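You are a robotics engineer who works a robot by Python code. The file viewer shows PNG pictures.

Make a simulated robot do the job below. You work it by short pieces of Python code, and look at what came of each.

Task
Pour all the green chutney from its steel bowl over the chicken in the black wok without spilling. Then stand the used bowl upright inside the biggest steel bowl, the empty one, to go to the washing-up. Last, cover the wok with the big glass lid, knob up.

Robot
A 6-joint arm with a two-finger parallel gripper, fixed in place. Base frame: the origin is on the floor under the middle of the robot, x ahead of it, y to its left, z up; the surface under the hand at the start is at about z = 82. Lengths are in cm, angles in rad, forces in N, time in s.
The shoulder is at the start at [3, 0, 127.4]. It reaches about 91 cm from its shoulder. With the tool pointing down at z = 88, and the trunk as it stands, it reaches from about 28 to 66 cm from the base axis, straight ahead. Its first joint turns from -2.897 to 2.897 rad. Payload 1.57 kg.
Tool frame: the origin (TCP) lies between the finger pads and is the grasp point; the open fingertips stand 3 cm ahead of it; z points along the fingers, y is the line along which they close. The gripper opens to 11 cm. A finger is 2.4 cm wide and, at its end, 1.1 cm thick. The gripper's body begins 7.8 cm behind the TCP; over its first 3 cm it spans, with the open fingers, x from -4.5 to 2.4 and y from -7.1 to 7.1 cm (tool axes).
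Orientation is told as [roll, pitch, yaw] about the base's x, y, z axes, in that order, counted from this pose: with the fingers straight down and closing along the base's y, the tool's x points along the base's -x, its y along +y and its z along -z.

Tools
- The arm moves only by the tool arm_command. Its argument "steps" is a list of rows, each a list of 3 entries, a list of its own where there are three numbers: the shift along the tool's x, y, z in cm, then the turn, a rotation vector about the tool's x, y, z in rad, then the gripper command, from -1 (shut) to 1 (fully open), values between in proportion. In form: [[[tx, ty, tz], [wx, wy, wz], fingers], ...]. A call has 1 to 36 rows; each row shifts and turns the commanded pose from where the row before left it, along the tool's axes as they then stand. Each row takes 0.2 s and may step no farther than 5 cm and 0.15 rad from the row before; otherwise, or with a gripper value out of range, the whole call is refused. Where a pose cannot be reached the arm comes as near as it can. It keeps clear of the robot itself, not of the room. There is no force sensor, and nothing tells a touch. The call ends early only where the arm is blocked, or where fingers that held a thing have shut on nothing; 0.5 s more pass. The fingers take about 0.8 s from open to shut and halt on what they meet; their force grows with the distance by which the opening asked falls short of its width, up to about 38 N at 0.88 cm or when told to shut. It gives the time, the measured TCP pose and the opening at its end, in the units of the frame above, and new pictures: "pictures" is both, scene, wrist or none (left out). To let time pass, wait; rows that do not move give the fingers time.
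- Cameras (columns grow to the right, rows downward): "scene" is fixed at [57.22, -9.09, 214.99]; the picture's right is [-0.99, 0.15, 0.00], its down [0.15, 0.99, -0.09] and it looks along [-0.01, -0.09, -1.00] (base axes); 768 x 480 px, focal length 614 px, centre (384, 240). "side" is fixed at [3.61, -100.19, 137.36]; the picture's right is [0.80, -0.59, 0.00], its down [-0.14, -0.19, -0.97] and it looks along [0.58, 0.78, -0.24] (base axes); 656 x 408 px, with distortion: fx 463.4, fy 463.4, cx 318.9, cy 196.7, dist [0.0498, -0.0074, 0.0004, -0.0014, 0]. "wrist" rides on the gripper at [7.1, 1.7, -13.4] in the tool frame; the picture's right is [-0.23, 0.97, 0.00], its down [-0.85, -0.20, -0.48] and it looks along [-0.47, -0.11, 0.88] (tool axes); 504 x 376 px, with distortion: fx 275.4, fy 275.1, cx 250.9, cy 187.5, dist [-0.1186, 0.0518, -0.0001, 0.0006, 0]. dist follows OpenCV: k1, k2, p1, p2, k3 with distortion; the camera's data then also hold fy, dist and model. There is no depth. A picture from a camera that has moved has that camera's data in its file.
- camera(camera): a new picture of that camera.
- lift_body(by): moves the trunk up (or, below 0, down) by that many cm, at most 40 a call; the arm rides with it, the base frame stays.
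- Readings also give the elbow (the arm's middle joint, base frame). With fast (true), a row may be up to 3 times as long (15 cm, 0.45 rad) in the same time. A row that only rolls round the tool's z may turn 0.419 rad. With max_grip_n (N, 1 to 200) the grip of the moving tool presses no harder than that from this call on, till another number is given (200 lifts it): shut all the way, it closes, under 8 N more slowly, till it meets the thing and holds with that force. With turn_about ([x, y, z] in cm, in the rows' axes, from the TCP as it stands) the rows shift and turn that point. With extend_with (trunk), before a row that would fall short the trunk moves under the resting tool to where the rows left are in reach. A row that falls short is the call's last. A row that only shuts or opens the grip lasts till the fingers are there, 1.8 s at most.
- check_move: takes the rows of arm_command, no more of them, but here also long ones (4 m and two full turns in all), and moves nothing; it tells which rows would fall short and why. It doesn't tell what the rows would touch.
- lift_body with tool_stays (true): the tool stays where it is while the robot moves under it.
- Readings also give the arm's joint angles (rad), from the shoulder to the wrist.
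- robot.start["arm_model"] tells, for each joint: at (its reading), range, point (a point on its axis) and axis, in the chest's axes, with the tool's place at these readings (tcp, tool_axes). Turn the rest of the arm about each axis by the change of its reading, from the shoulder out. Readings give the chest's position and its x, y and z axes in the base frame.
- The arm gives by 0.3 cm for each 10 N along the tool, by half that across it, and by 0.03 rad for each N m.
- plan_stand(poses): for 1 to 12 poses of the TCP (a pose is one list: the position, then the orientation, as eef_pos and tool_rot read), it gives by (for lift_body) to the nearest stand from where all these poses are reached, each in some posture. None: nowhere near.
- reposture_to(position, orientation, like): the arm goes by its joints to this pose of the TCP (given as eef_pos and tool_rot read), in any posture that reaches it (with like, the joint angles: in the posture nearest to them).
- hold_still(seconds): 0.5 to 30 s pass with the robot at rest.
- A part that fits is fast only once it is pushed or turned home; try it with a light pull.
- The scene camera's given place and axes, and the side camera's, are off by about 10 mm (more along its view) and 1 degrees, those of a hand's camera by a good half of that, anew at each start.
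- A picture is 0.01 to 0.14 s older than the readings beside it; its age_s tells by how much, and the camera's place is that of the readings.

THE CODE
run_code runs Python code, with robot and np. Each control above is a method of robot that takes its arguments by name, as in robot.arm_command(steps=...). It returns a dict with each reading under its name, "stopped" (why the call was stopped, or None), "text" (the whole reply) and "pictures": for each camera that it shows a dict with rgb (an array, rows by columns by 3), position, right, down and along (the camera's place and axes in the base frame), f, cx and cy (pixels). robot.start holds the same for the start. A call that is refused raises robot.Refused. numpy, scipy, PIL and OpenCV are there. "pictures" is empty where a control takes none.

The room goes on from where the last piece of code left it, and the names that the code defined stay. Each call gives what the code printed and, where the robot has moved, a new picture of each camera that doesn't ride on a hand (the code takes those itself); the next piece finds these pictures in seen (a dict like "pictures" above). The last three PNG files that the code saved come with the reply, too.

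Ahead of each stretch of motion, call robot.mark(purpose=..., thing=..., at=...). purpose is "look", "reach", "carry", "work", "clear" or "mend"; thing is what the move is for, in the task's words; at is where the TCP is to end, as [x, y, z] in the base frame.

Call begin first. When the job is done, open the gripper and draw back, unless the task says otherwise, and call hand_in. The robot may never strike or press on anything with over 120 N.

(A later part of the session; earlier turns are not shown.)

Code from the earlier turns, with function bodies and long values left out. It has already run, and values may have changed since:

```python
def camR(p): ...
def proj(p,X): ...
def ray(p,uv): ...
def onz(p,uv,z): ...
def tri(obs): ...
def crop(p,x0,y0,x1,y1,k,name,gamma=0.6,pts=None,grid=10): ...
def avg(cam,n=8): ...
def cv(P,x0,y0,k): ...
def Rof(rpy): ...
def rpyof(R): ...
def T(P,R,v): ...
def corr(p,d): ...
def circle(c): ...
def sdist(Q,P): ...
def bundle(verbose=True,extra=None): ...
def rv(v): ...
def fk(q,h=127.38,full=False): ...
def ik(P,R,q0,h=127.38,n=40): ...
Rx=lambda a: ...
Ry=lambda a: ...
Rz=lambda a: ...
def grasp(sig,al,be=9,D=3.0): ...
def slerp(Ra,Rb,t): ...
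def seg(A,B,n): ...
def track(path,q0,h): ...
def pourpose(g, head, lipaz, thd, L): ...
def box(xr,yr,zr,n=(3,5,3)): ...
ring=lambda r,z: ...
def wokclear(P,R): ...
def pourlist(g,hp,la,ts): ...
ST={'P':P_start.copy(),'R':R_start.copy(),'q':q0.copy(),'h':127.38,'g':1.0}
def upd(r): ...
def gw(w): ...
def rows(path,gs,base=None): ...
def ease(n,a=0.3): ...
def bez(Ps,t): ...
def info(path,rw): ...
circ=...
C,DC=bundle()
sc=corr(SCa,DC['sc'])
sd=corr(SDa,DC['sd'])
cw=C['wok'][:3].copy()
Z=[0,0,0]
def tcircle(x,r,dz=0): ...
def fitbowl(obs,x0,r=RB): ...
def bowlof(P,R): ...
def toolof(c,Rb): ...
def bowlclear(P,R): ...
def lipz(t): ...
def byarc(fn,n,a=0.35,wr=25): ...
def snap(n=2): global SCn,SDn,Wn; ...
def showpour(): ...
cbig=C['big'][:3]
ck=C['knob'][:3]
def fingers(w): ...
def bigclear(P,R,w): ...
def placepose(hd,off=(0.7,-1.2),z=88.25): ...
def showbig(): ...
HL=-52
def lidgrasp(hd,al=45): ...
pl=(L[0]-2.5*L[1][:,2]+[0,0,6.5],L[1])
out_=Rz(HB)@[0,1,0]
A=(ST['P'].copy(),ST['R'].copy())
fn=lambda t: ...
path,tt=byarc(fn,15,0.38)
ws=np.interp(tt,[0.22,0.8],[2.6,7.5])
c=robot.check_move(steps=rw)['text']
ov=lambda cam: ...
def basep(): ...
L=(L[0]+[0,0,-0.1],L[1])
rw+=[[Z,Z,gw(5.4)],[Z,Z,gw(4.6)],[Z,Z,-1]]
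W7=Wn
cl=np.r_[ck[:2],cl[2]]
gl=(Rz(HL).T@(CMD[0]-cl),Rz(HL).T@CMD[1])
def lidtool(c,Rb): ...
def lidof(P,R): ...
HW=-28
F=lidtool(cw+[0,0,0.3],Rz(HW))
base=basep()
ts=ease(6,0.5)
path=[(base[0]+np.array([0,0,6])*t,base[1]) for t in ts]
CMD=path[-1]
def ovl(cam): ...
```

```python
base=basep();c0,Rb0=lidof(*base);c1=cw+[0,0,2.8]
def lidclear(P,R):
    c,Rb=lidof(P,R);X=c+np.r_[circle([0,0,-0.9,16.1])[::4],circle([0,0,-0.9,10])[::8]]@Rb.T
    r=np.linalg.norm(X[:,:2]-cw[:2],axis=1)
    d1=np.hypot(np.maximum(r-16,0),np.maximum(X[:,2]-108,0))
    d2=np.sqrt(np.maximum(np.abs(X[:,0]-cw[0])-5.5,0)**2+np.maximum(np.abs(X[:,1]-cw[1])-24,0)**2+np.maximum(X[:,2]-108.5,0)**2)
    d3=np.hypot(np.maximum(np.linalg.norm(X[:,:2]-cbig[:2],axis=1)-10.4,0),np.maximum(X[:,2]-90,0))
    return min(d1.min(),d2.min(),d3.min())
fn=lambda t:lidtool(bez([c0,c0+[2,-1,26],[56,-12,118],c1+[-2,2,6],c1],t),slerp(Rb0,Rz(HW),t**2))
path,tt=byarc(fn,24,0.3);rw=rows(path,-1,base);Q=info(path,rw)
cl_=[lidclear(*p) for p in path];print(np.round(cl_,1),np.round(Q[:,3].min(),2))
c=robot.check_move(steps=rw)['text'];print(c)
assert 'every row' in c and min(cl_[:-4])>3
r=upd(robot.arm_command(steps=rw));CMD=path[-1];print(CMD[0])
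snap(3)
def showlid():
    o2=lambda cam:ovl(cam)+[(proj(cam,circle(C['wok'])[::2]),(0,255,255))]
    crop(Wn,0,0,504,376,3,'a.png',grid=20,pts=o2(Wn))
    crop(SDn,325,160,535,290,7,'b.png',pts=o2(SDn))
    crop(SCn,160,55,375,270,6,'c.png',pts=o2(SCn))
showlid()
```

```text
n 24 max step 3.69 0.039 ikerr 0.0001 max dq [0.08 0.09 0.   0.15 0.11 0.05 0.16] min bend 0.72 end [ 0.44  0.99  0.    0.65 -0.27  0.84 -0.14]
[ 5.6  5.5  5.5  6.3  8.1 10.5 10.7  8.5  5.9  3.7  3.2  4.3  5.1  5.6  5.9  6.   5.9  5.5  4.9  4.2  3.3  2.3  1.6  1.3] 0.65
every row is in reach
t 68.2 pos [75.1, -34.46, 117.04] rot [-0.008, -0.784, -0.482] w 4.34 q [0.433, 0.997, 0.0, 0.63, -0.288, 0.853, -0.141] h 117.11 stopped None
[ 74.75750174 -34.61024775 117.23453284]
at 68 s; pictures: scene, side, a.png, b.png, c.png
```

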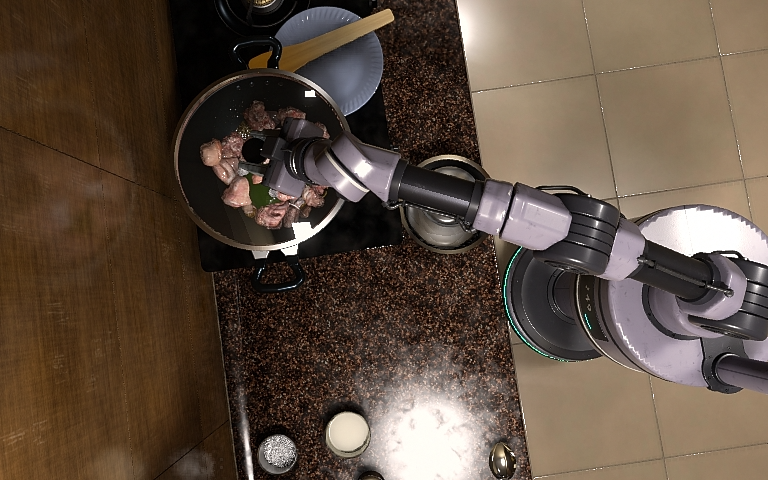

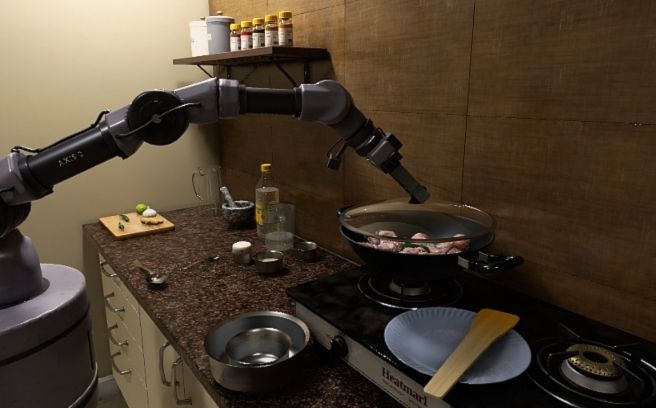

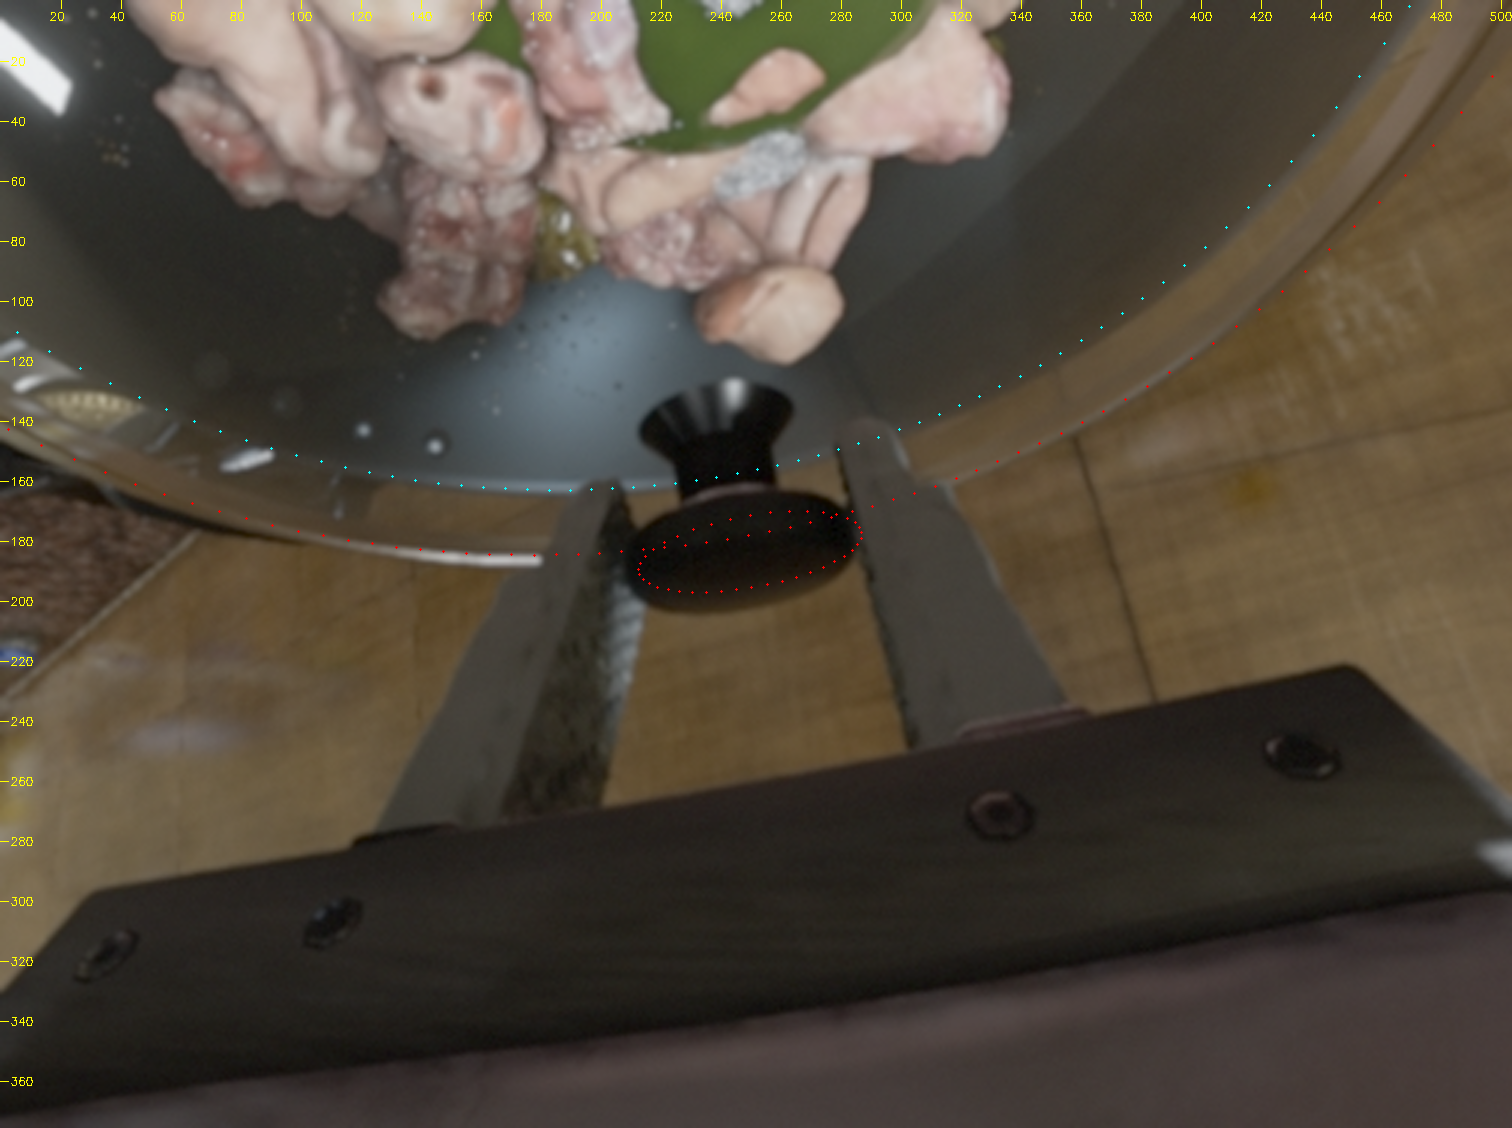

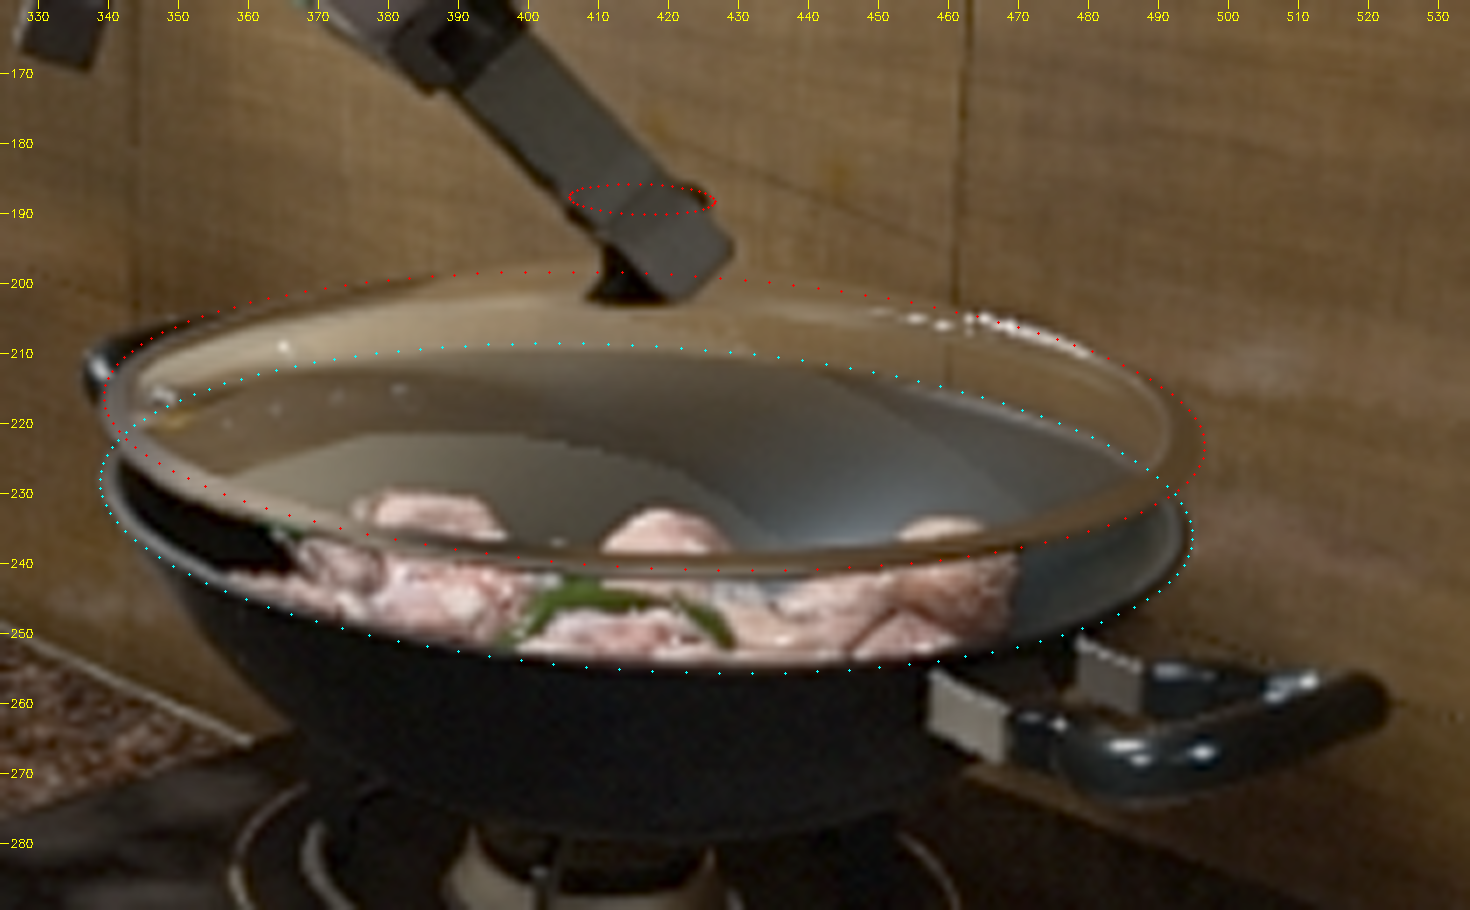

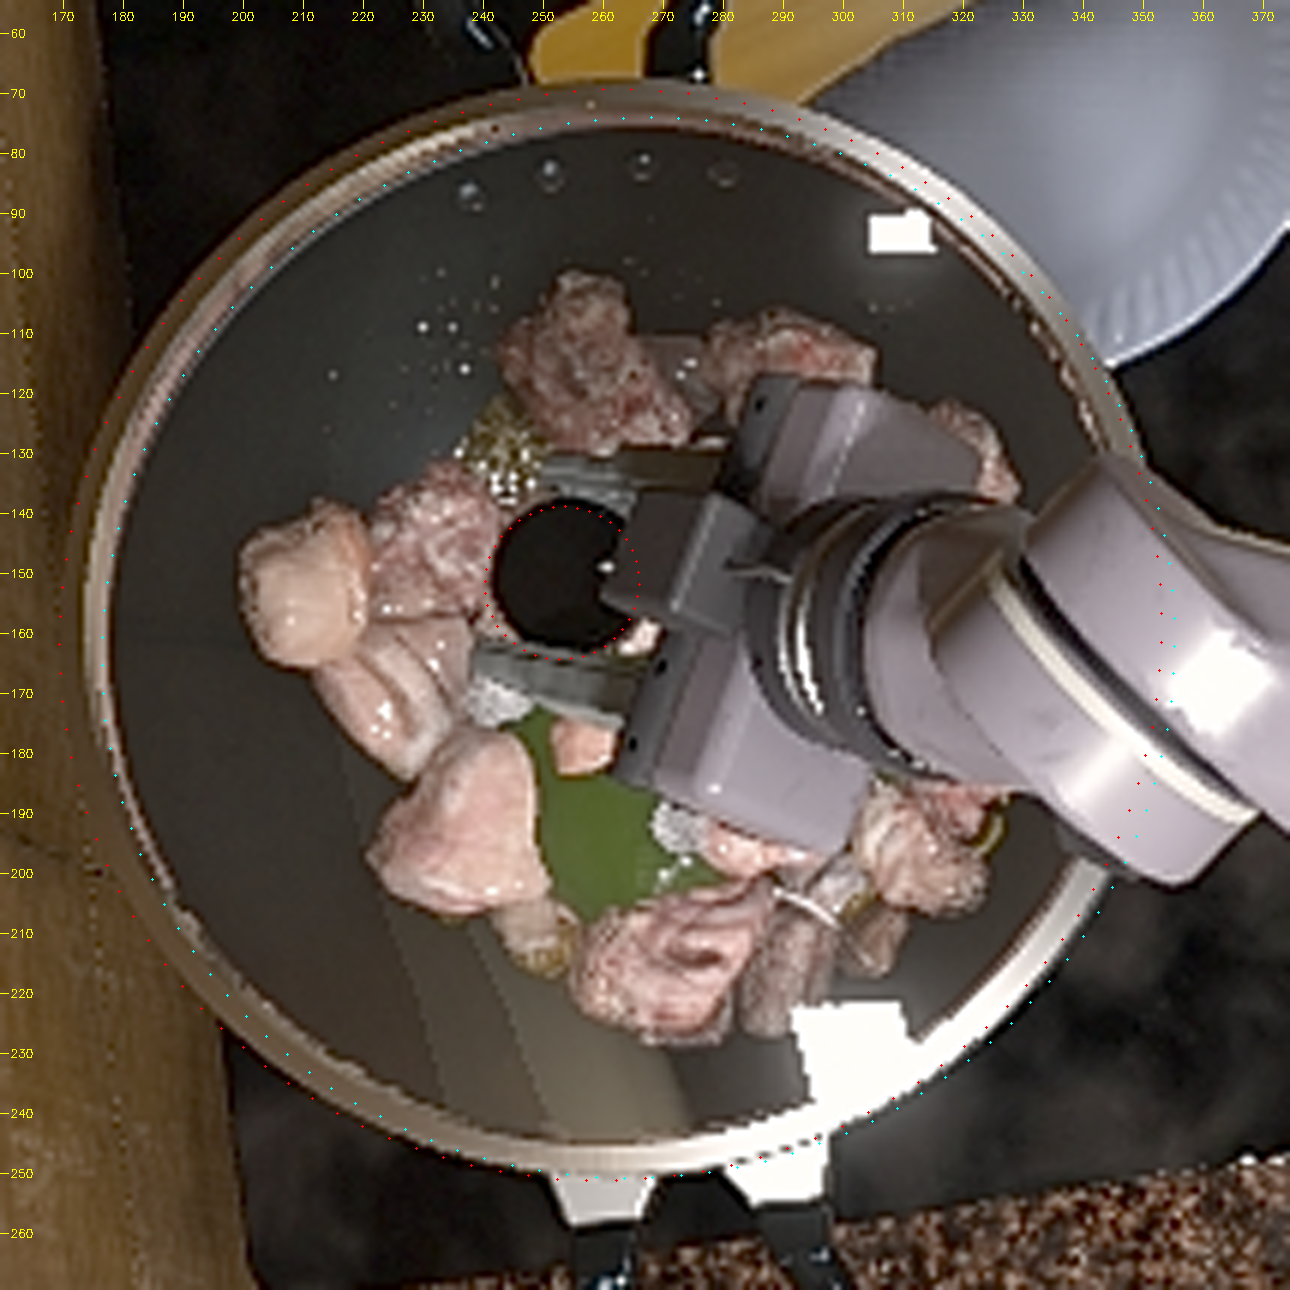

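```python
lsc=cv([(65,620),(110,410),(230,232),(410,118),(620,77),(830,118),(1000,228),(1110,385),(1105,880),(1000,1015),(850,1125),(620,1175),(420,1135),(240,1020),(115,845)],160,55,6)
lsd=cv([(101,400),(135,352),(250,305),(400,280),(800,287),(980,315),(1100,355),(1180,408),(1198,445),(1175,490),(1090,530),(950,558),(760,570),(560,564),(380,540),(230,498),(135,448)],325,160,7)
xl=fitbowl([(sc,lsc,1),(sd,lsd,1)],np.r_[cw+[0,0,2.8],0,0],16.0)
xw=fitbowl([({'sc':sc,'sd':sd}[v],P,1) for n,v,P in circ if n=='wok' and v in('sc','sd')],np.r_[cw,0,0],15.97)
print(xw-xl)
crop(SCn,160,55,375,270,6,'c.png',gamma=.5,pts=[(proj(sc,tcircle(xl,16.0)[::3]),(255,0,0))])
```

```text
fit [ 75.53 -35.11 110.6 ] [-0.7 -0.1] rms 0.62
fit [ 75.53 -35.02 107.93] [ 0.  -0.3] rms 0.41
[-0.0044322   0.08267294 -2.67088782  0.01171667 -0.00398528]
at 68 s; pictures: c.png
```

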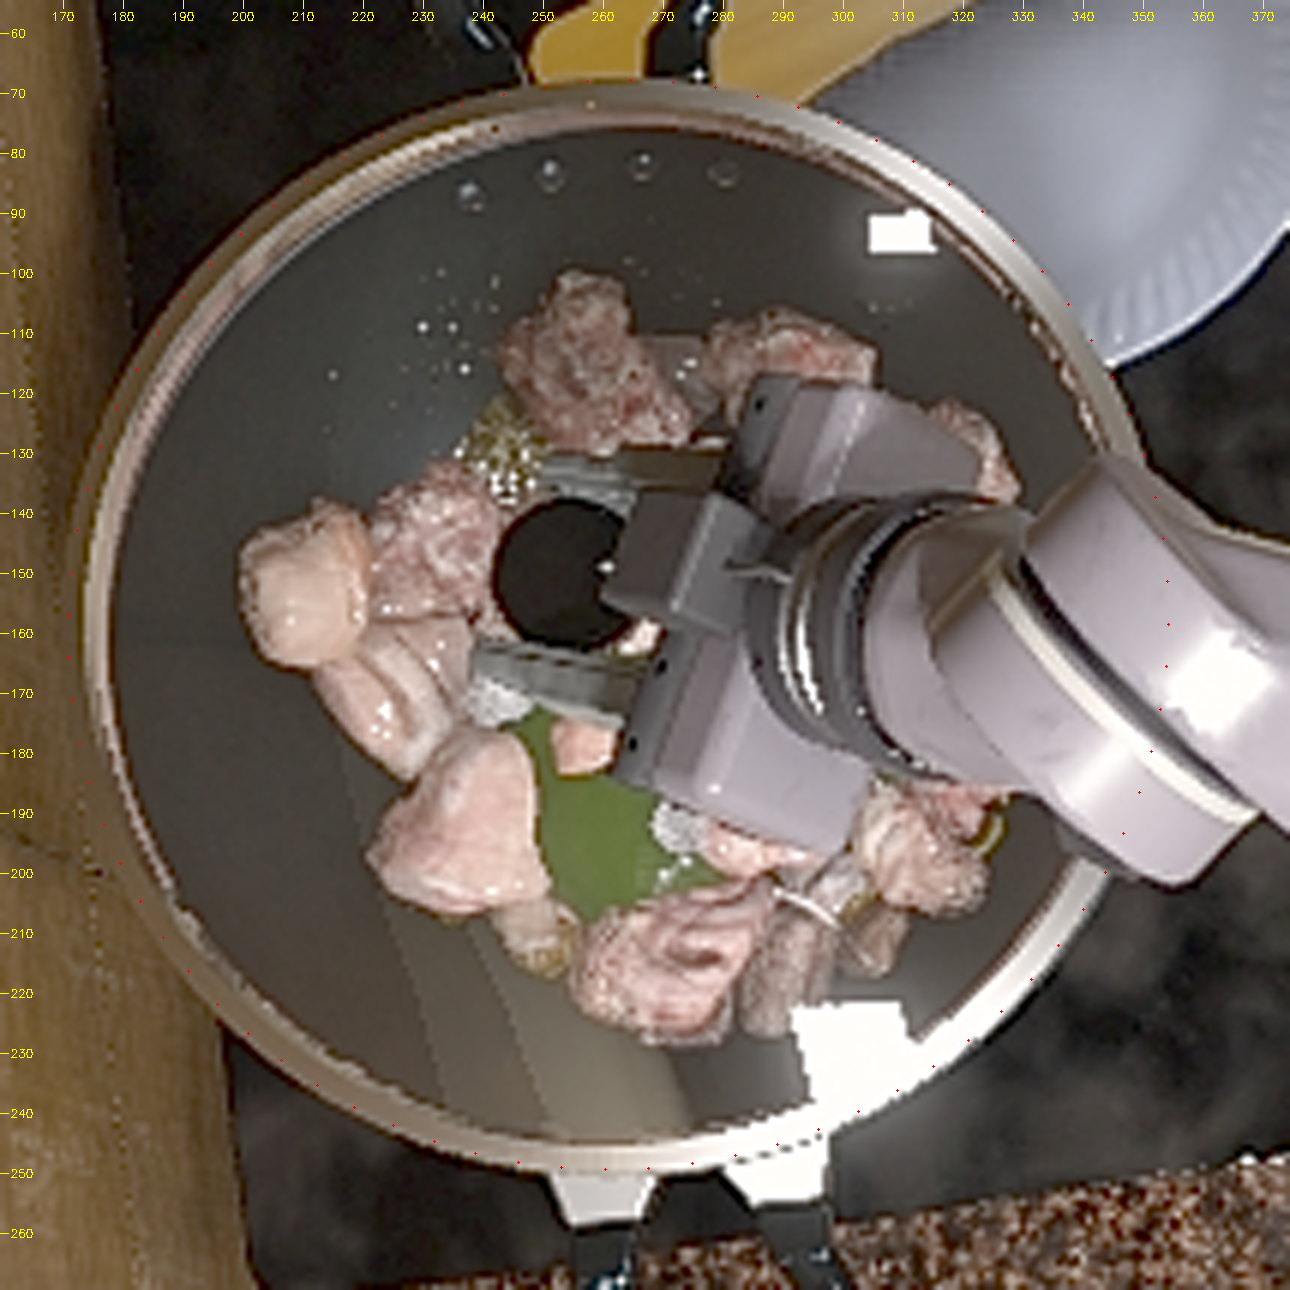

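```python
base=(ST['P'].copy(),ST['R'].copy())
dR=Rx(0.5);Pe=xl[:3]+[-0.03,0.08,-2.35]+dR@(base[0]-xl[:3])
ts=np.array([.1,.32,.56,.76,.9,.97,1])
path=[(base[0]+(Pe-base[0])*t,slerp(base[1],dR@base[1],min(1,2*t))) for t in ts]
robot.mark(purpose='carry',thing='big glass lid onto the wok',at=Pe.tolist())
r=upd(robot.arm_command(steps=rows(path,-1,base)));CMD=path[-1];print(Pe)
snap(3)
crop(Wn,0,0,504,376,3,'a.png',grid=20)
crop(SDn,325,160,535,290,7,'b.png',pts=[(proj(sd,circle(C['wok'])[::6]),(0,255,255))])
crop(SCn,160,55,375,270,6,'c.png',pts=[(proj(sc,circle(C['wok']+[0,0,.3,0])[::3]),(0,255,255))])
```

```text
t 69.9 pos [74.98, -34.5, 114.8] rot [0.002, -0.776, -0.491] w 4.34 q [0.436, 0.997, 0.0, 0.698, -0.258, 0.78, -0.12] h 117.11 stopped None
[ 75.07       -34.43624624 114.69539234]
at 70 s; pictures: scene, side, a.png, b.png, c.png
```

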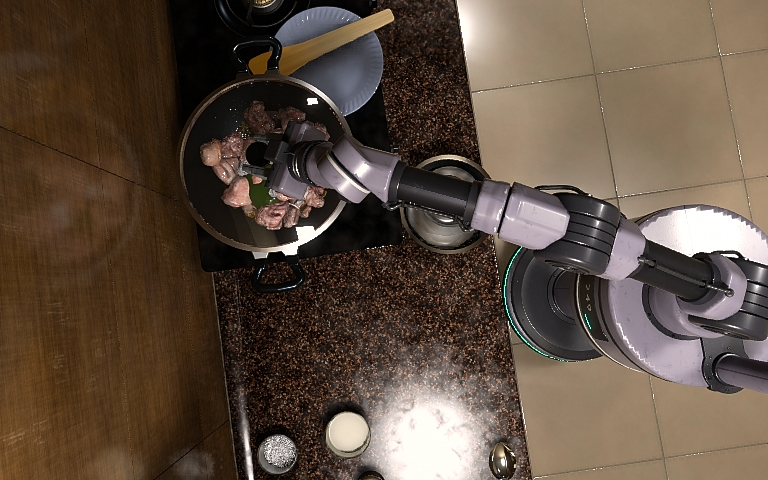

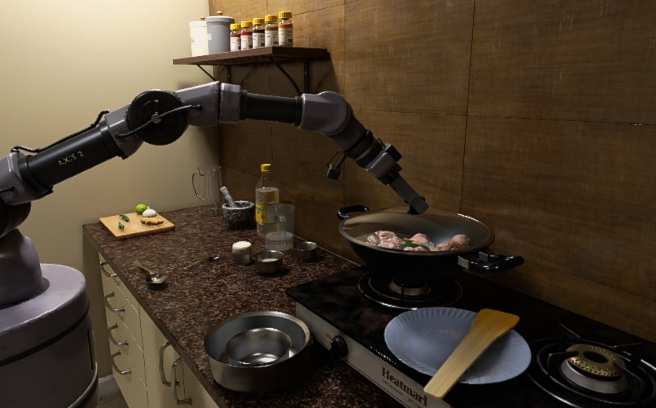

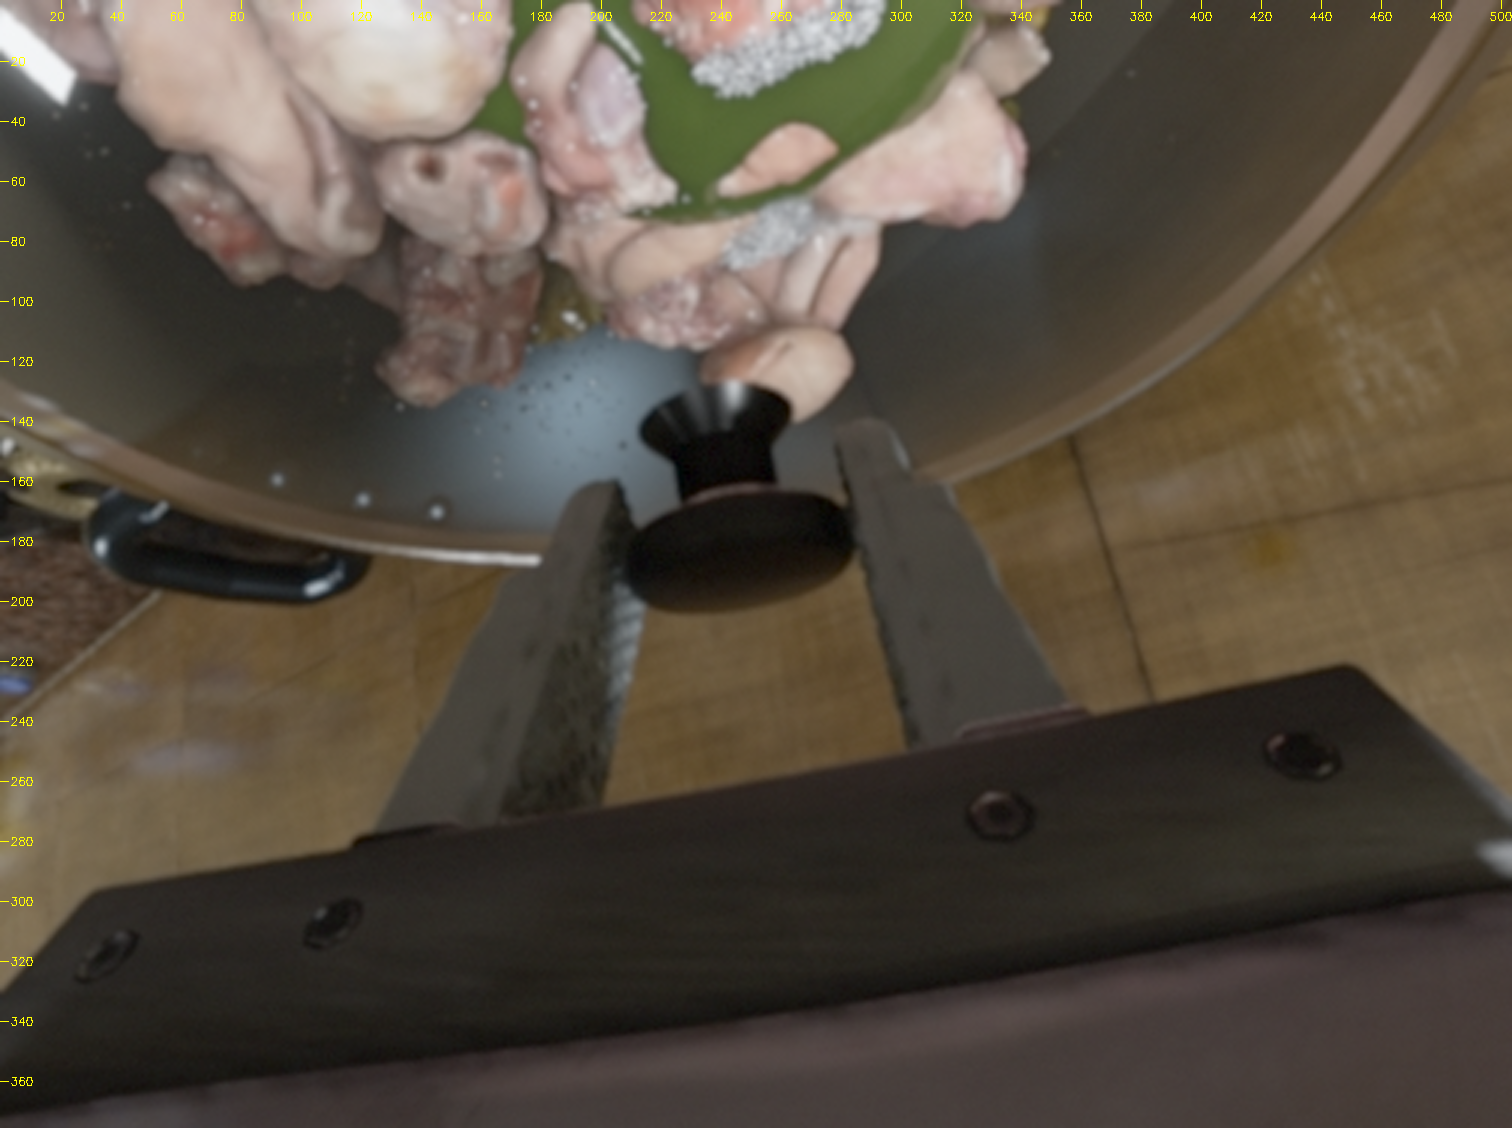

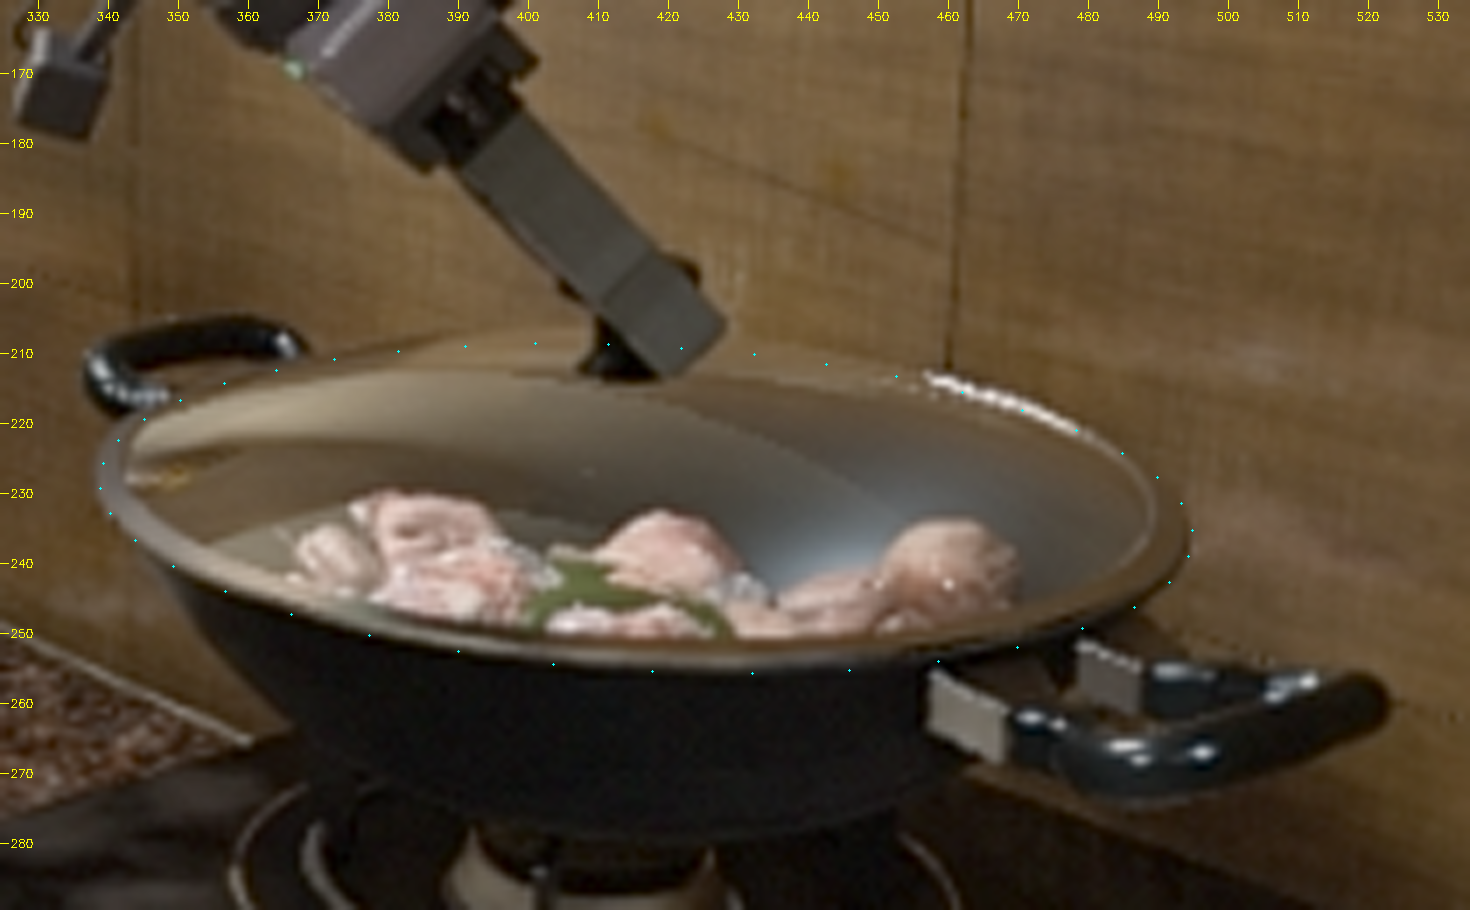

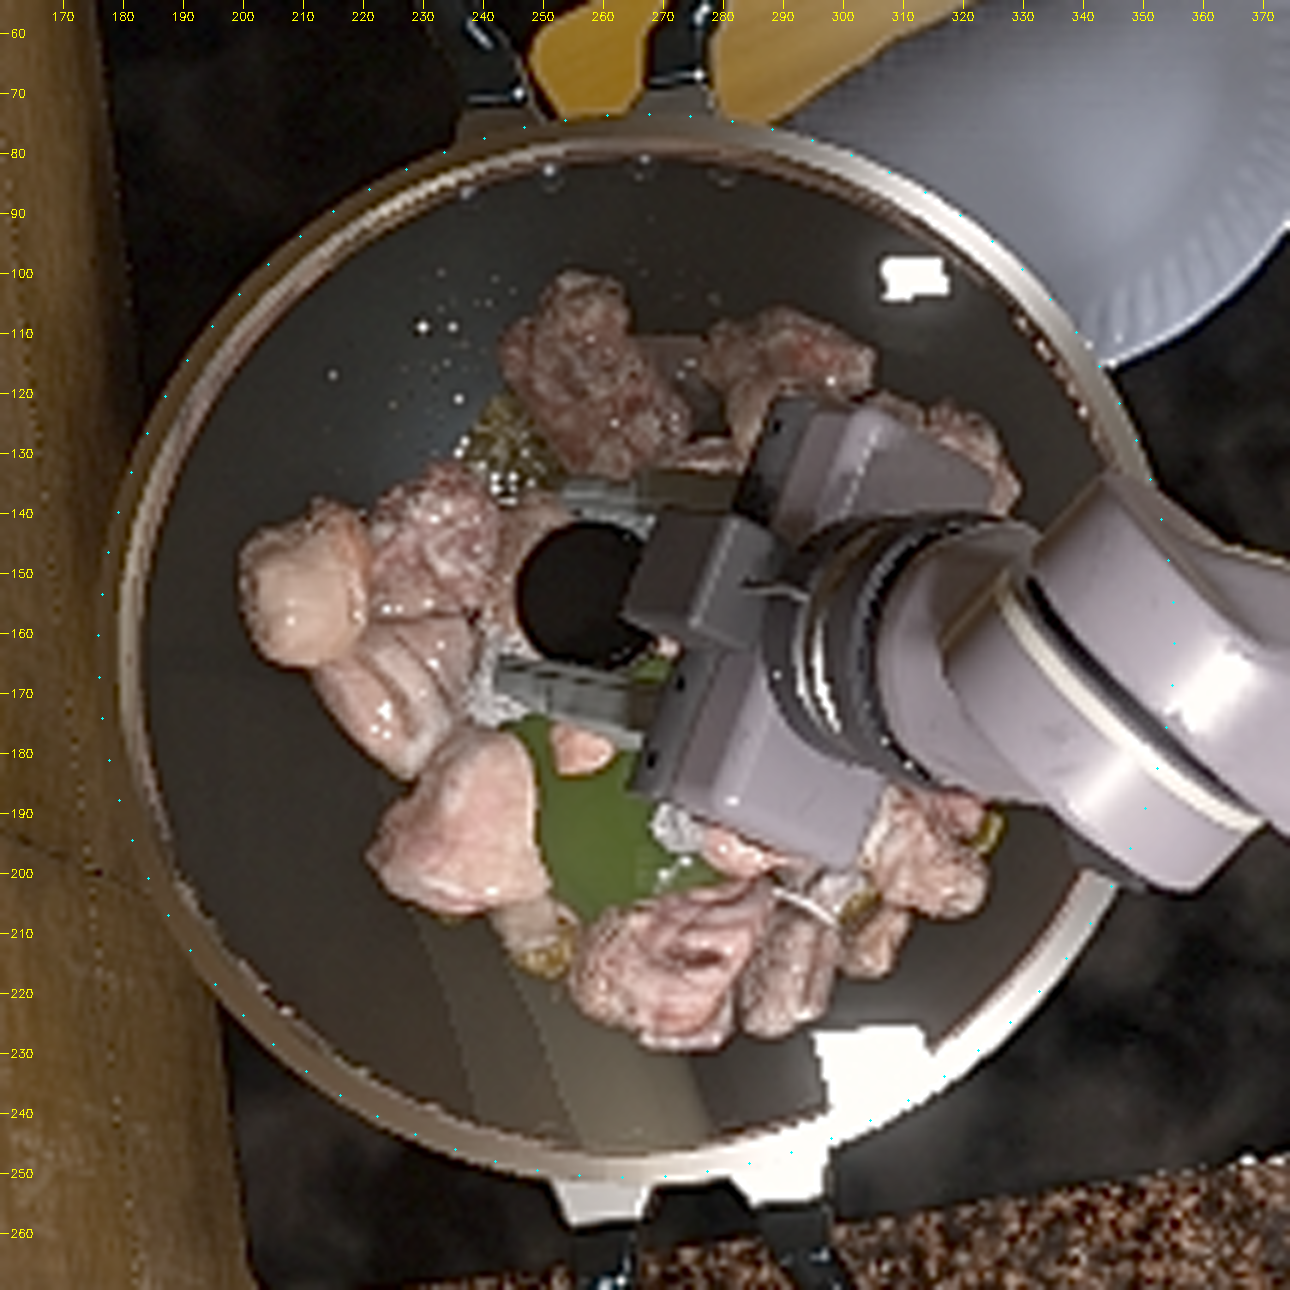

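```python
A=(ST['P'].copy(),ST['R'].copy());E=A[0]-26*A[1][:,2]
ts=ease(11,0.4)
path=[(A[0]+(E-A[0])*t,A[1]) for t in ts]
rw=rows(path,np.interp(ts,[0,.5],[gw(7),1]));info(path,rw)
rw=[[Z,Z,gw(6.5)]]+rw
c=robot.check_move(steps=rw)['text'];print(c);assert 'every row' in c
robot.mark(purpose='clear',thing='big glass lid on the wok',at=E.tolist())
r=upd(robot.arm_command(steps=rw))
snap(3)
crop(Wn,0,0,504,376,2,'a.png',grid=0)
crop(SDn,325,160,535,290,7,'b.png',pts=[(proj(sd,circle(C['wok'])[::6]),(0,255,255))])
crop(SCn,160,0,540,480,3,'c.png',grid=0,pts=[(proj(sc,circle(C['wok']+[0,0,.3,0])[::6]),(0,255,255)),(proj(sc,circle(C['big'])[::6]),(0,255,255))])
```

```text
n 11 max step 3.32 0.0 ikerr 0.0001 max dq [0.   0.1  0.   0.11 0.01 0.04 0.01] min bend 0.7 end [ 0.41  0.27  0.    1.36 -0.3   0.85 -0.11]
every row is in reach
t 73.2 pos [58.77, -25.98, 133.36] rot [0.009, -0.779, -0.495] w 11.01 q [0.421, 0.267, 0.0, 1.37, -0.283, 0.848, -0.124] h 117.12 stopped None
at 73 s; pictures: scene, side, a.png, b.png, c.png
```

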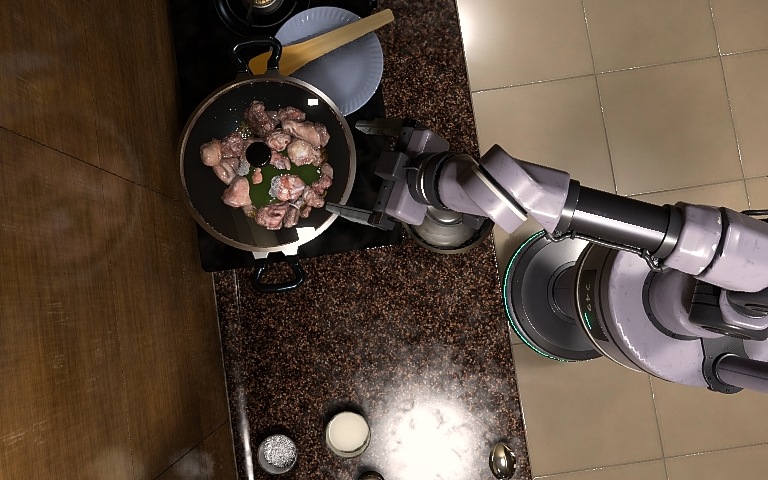

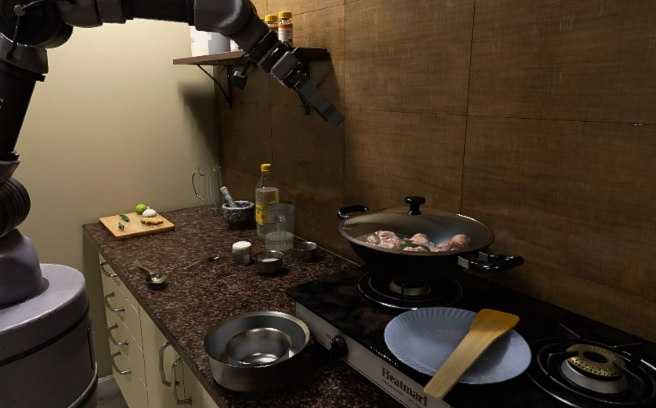

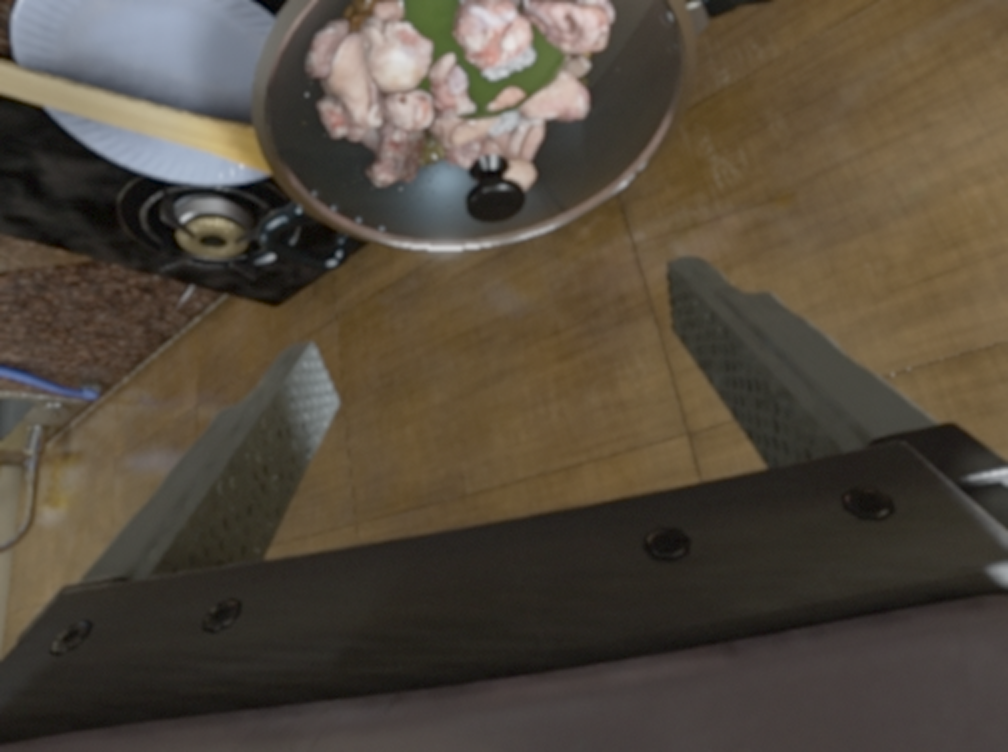

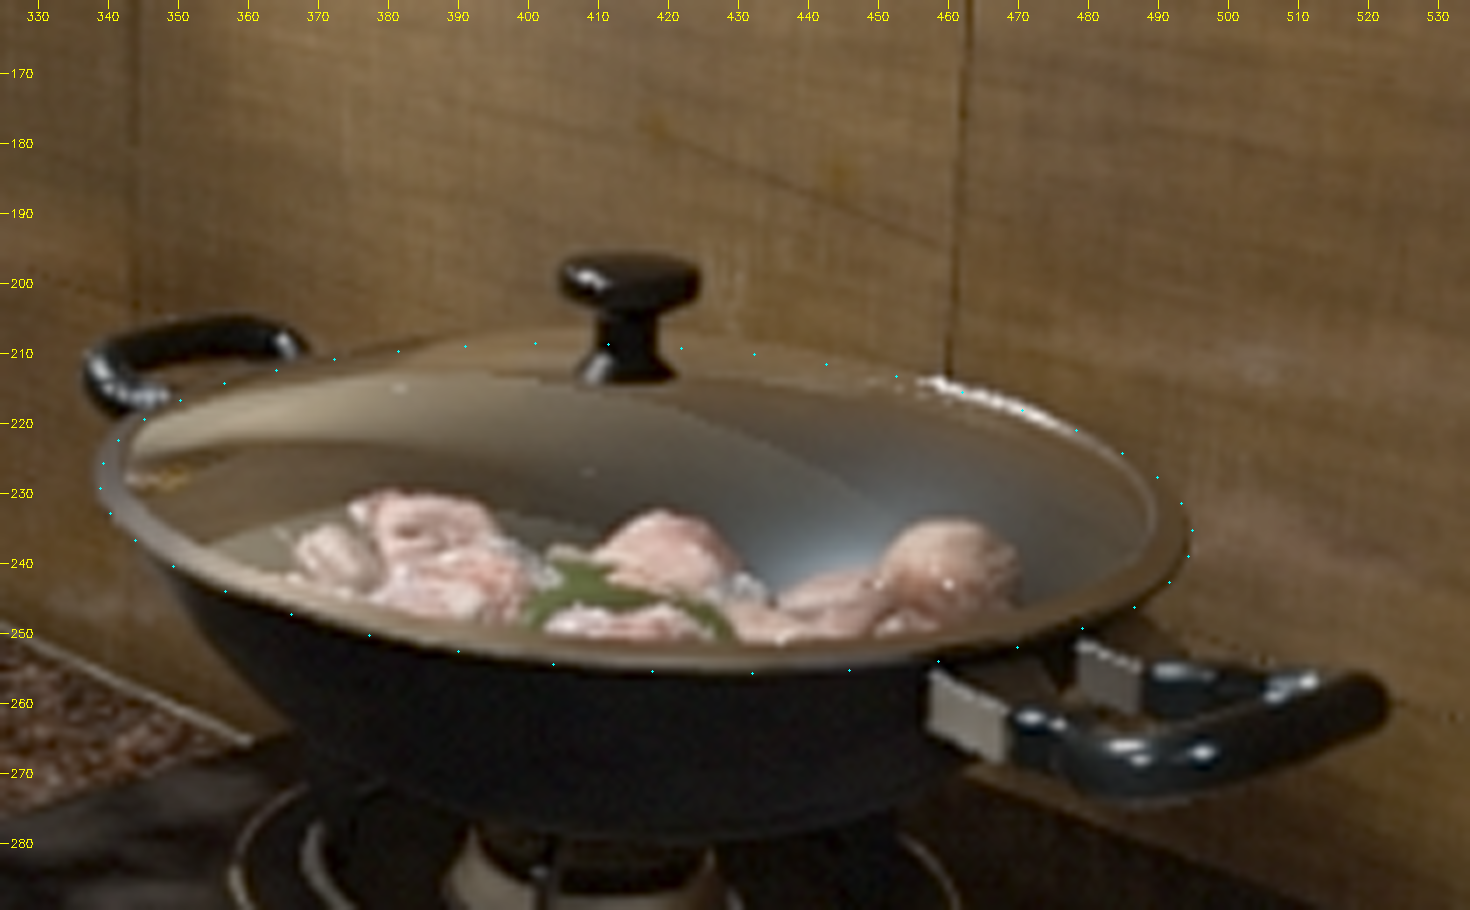

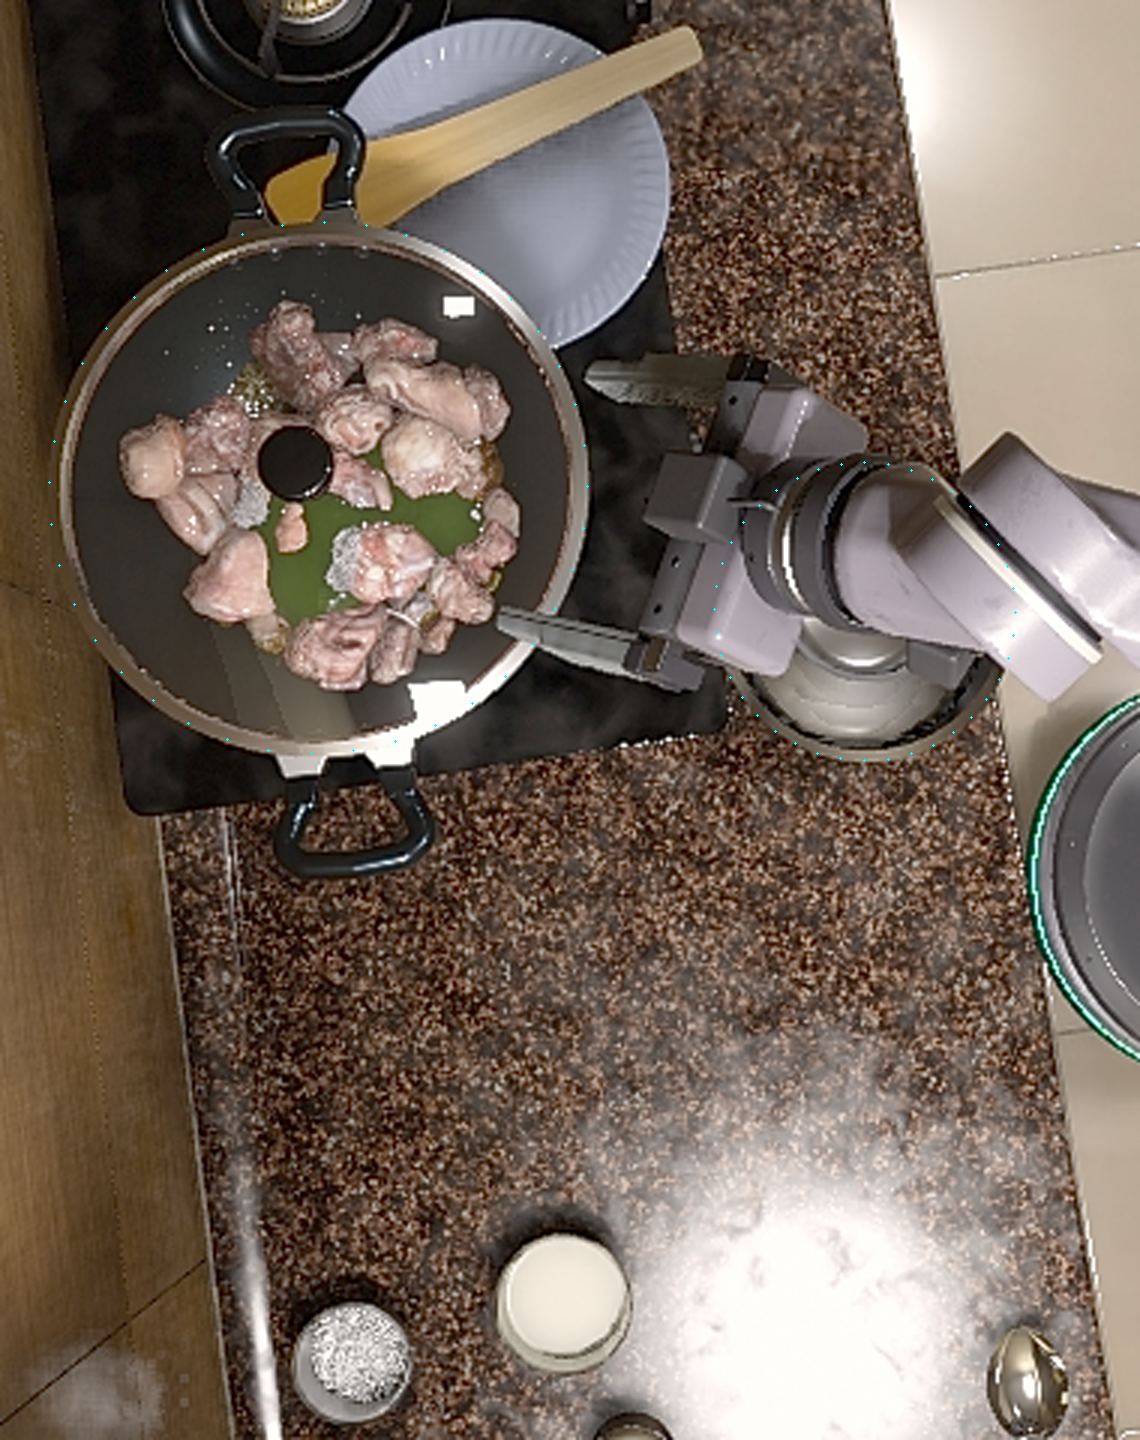

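Request:
hand_in()

```text
Handed in.
```

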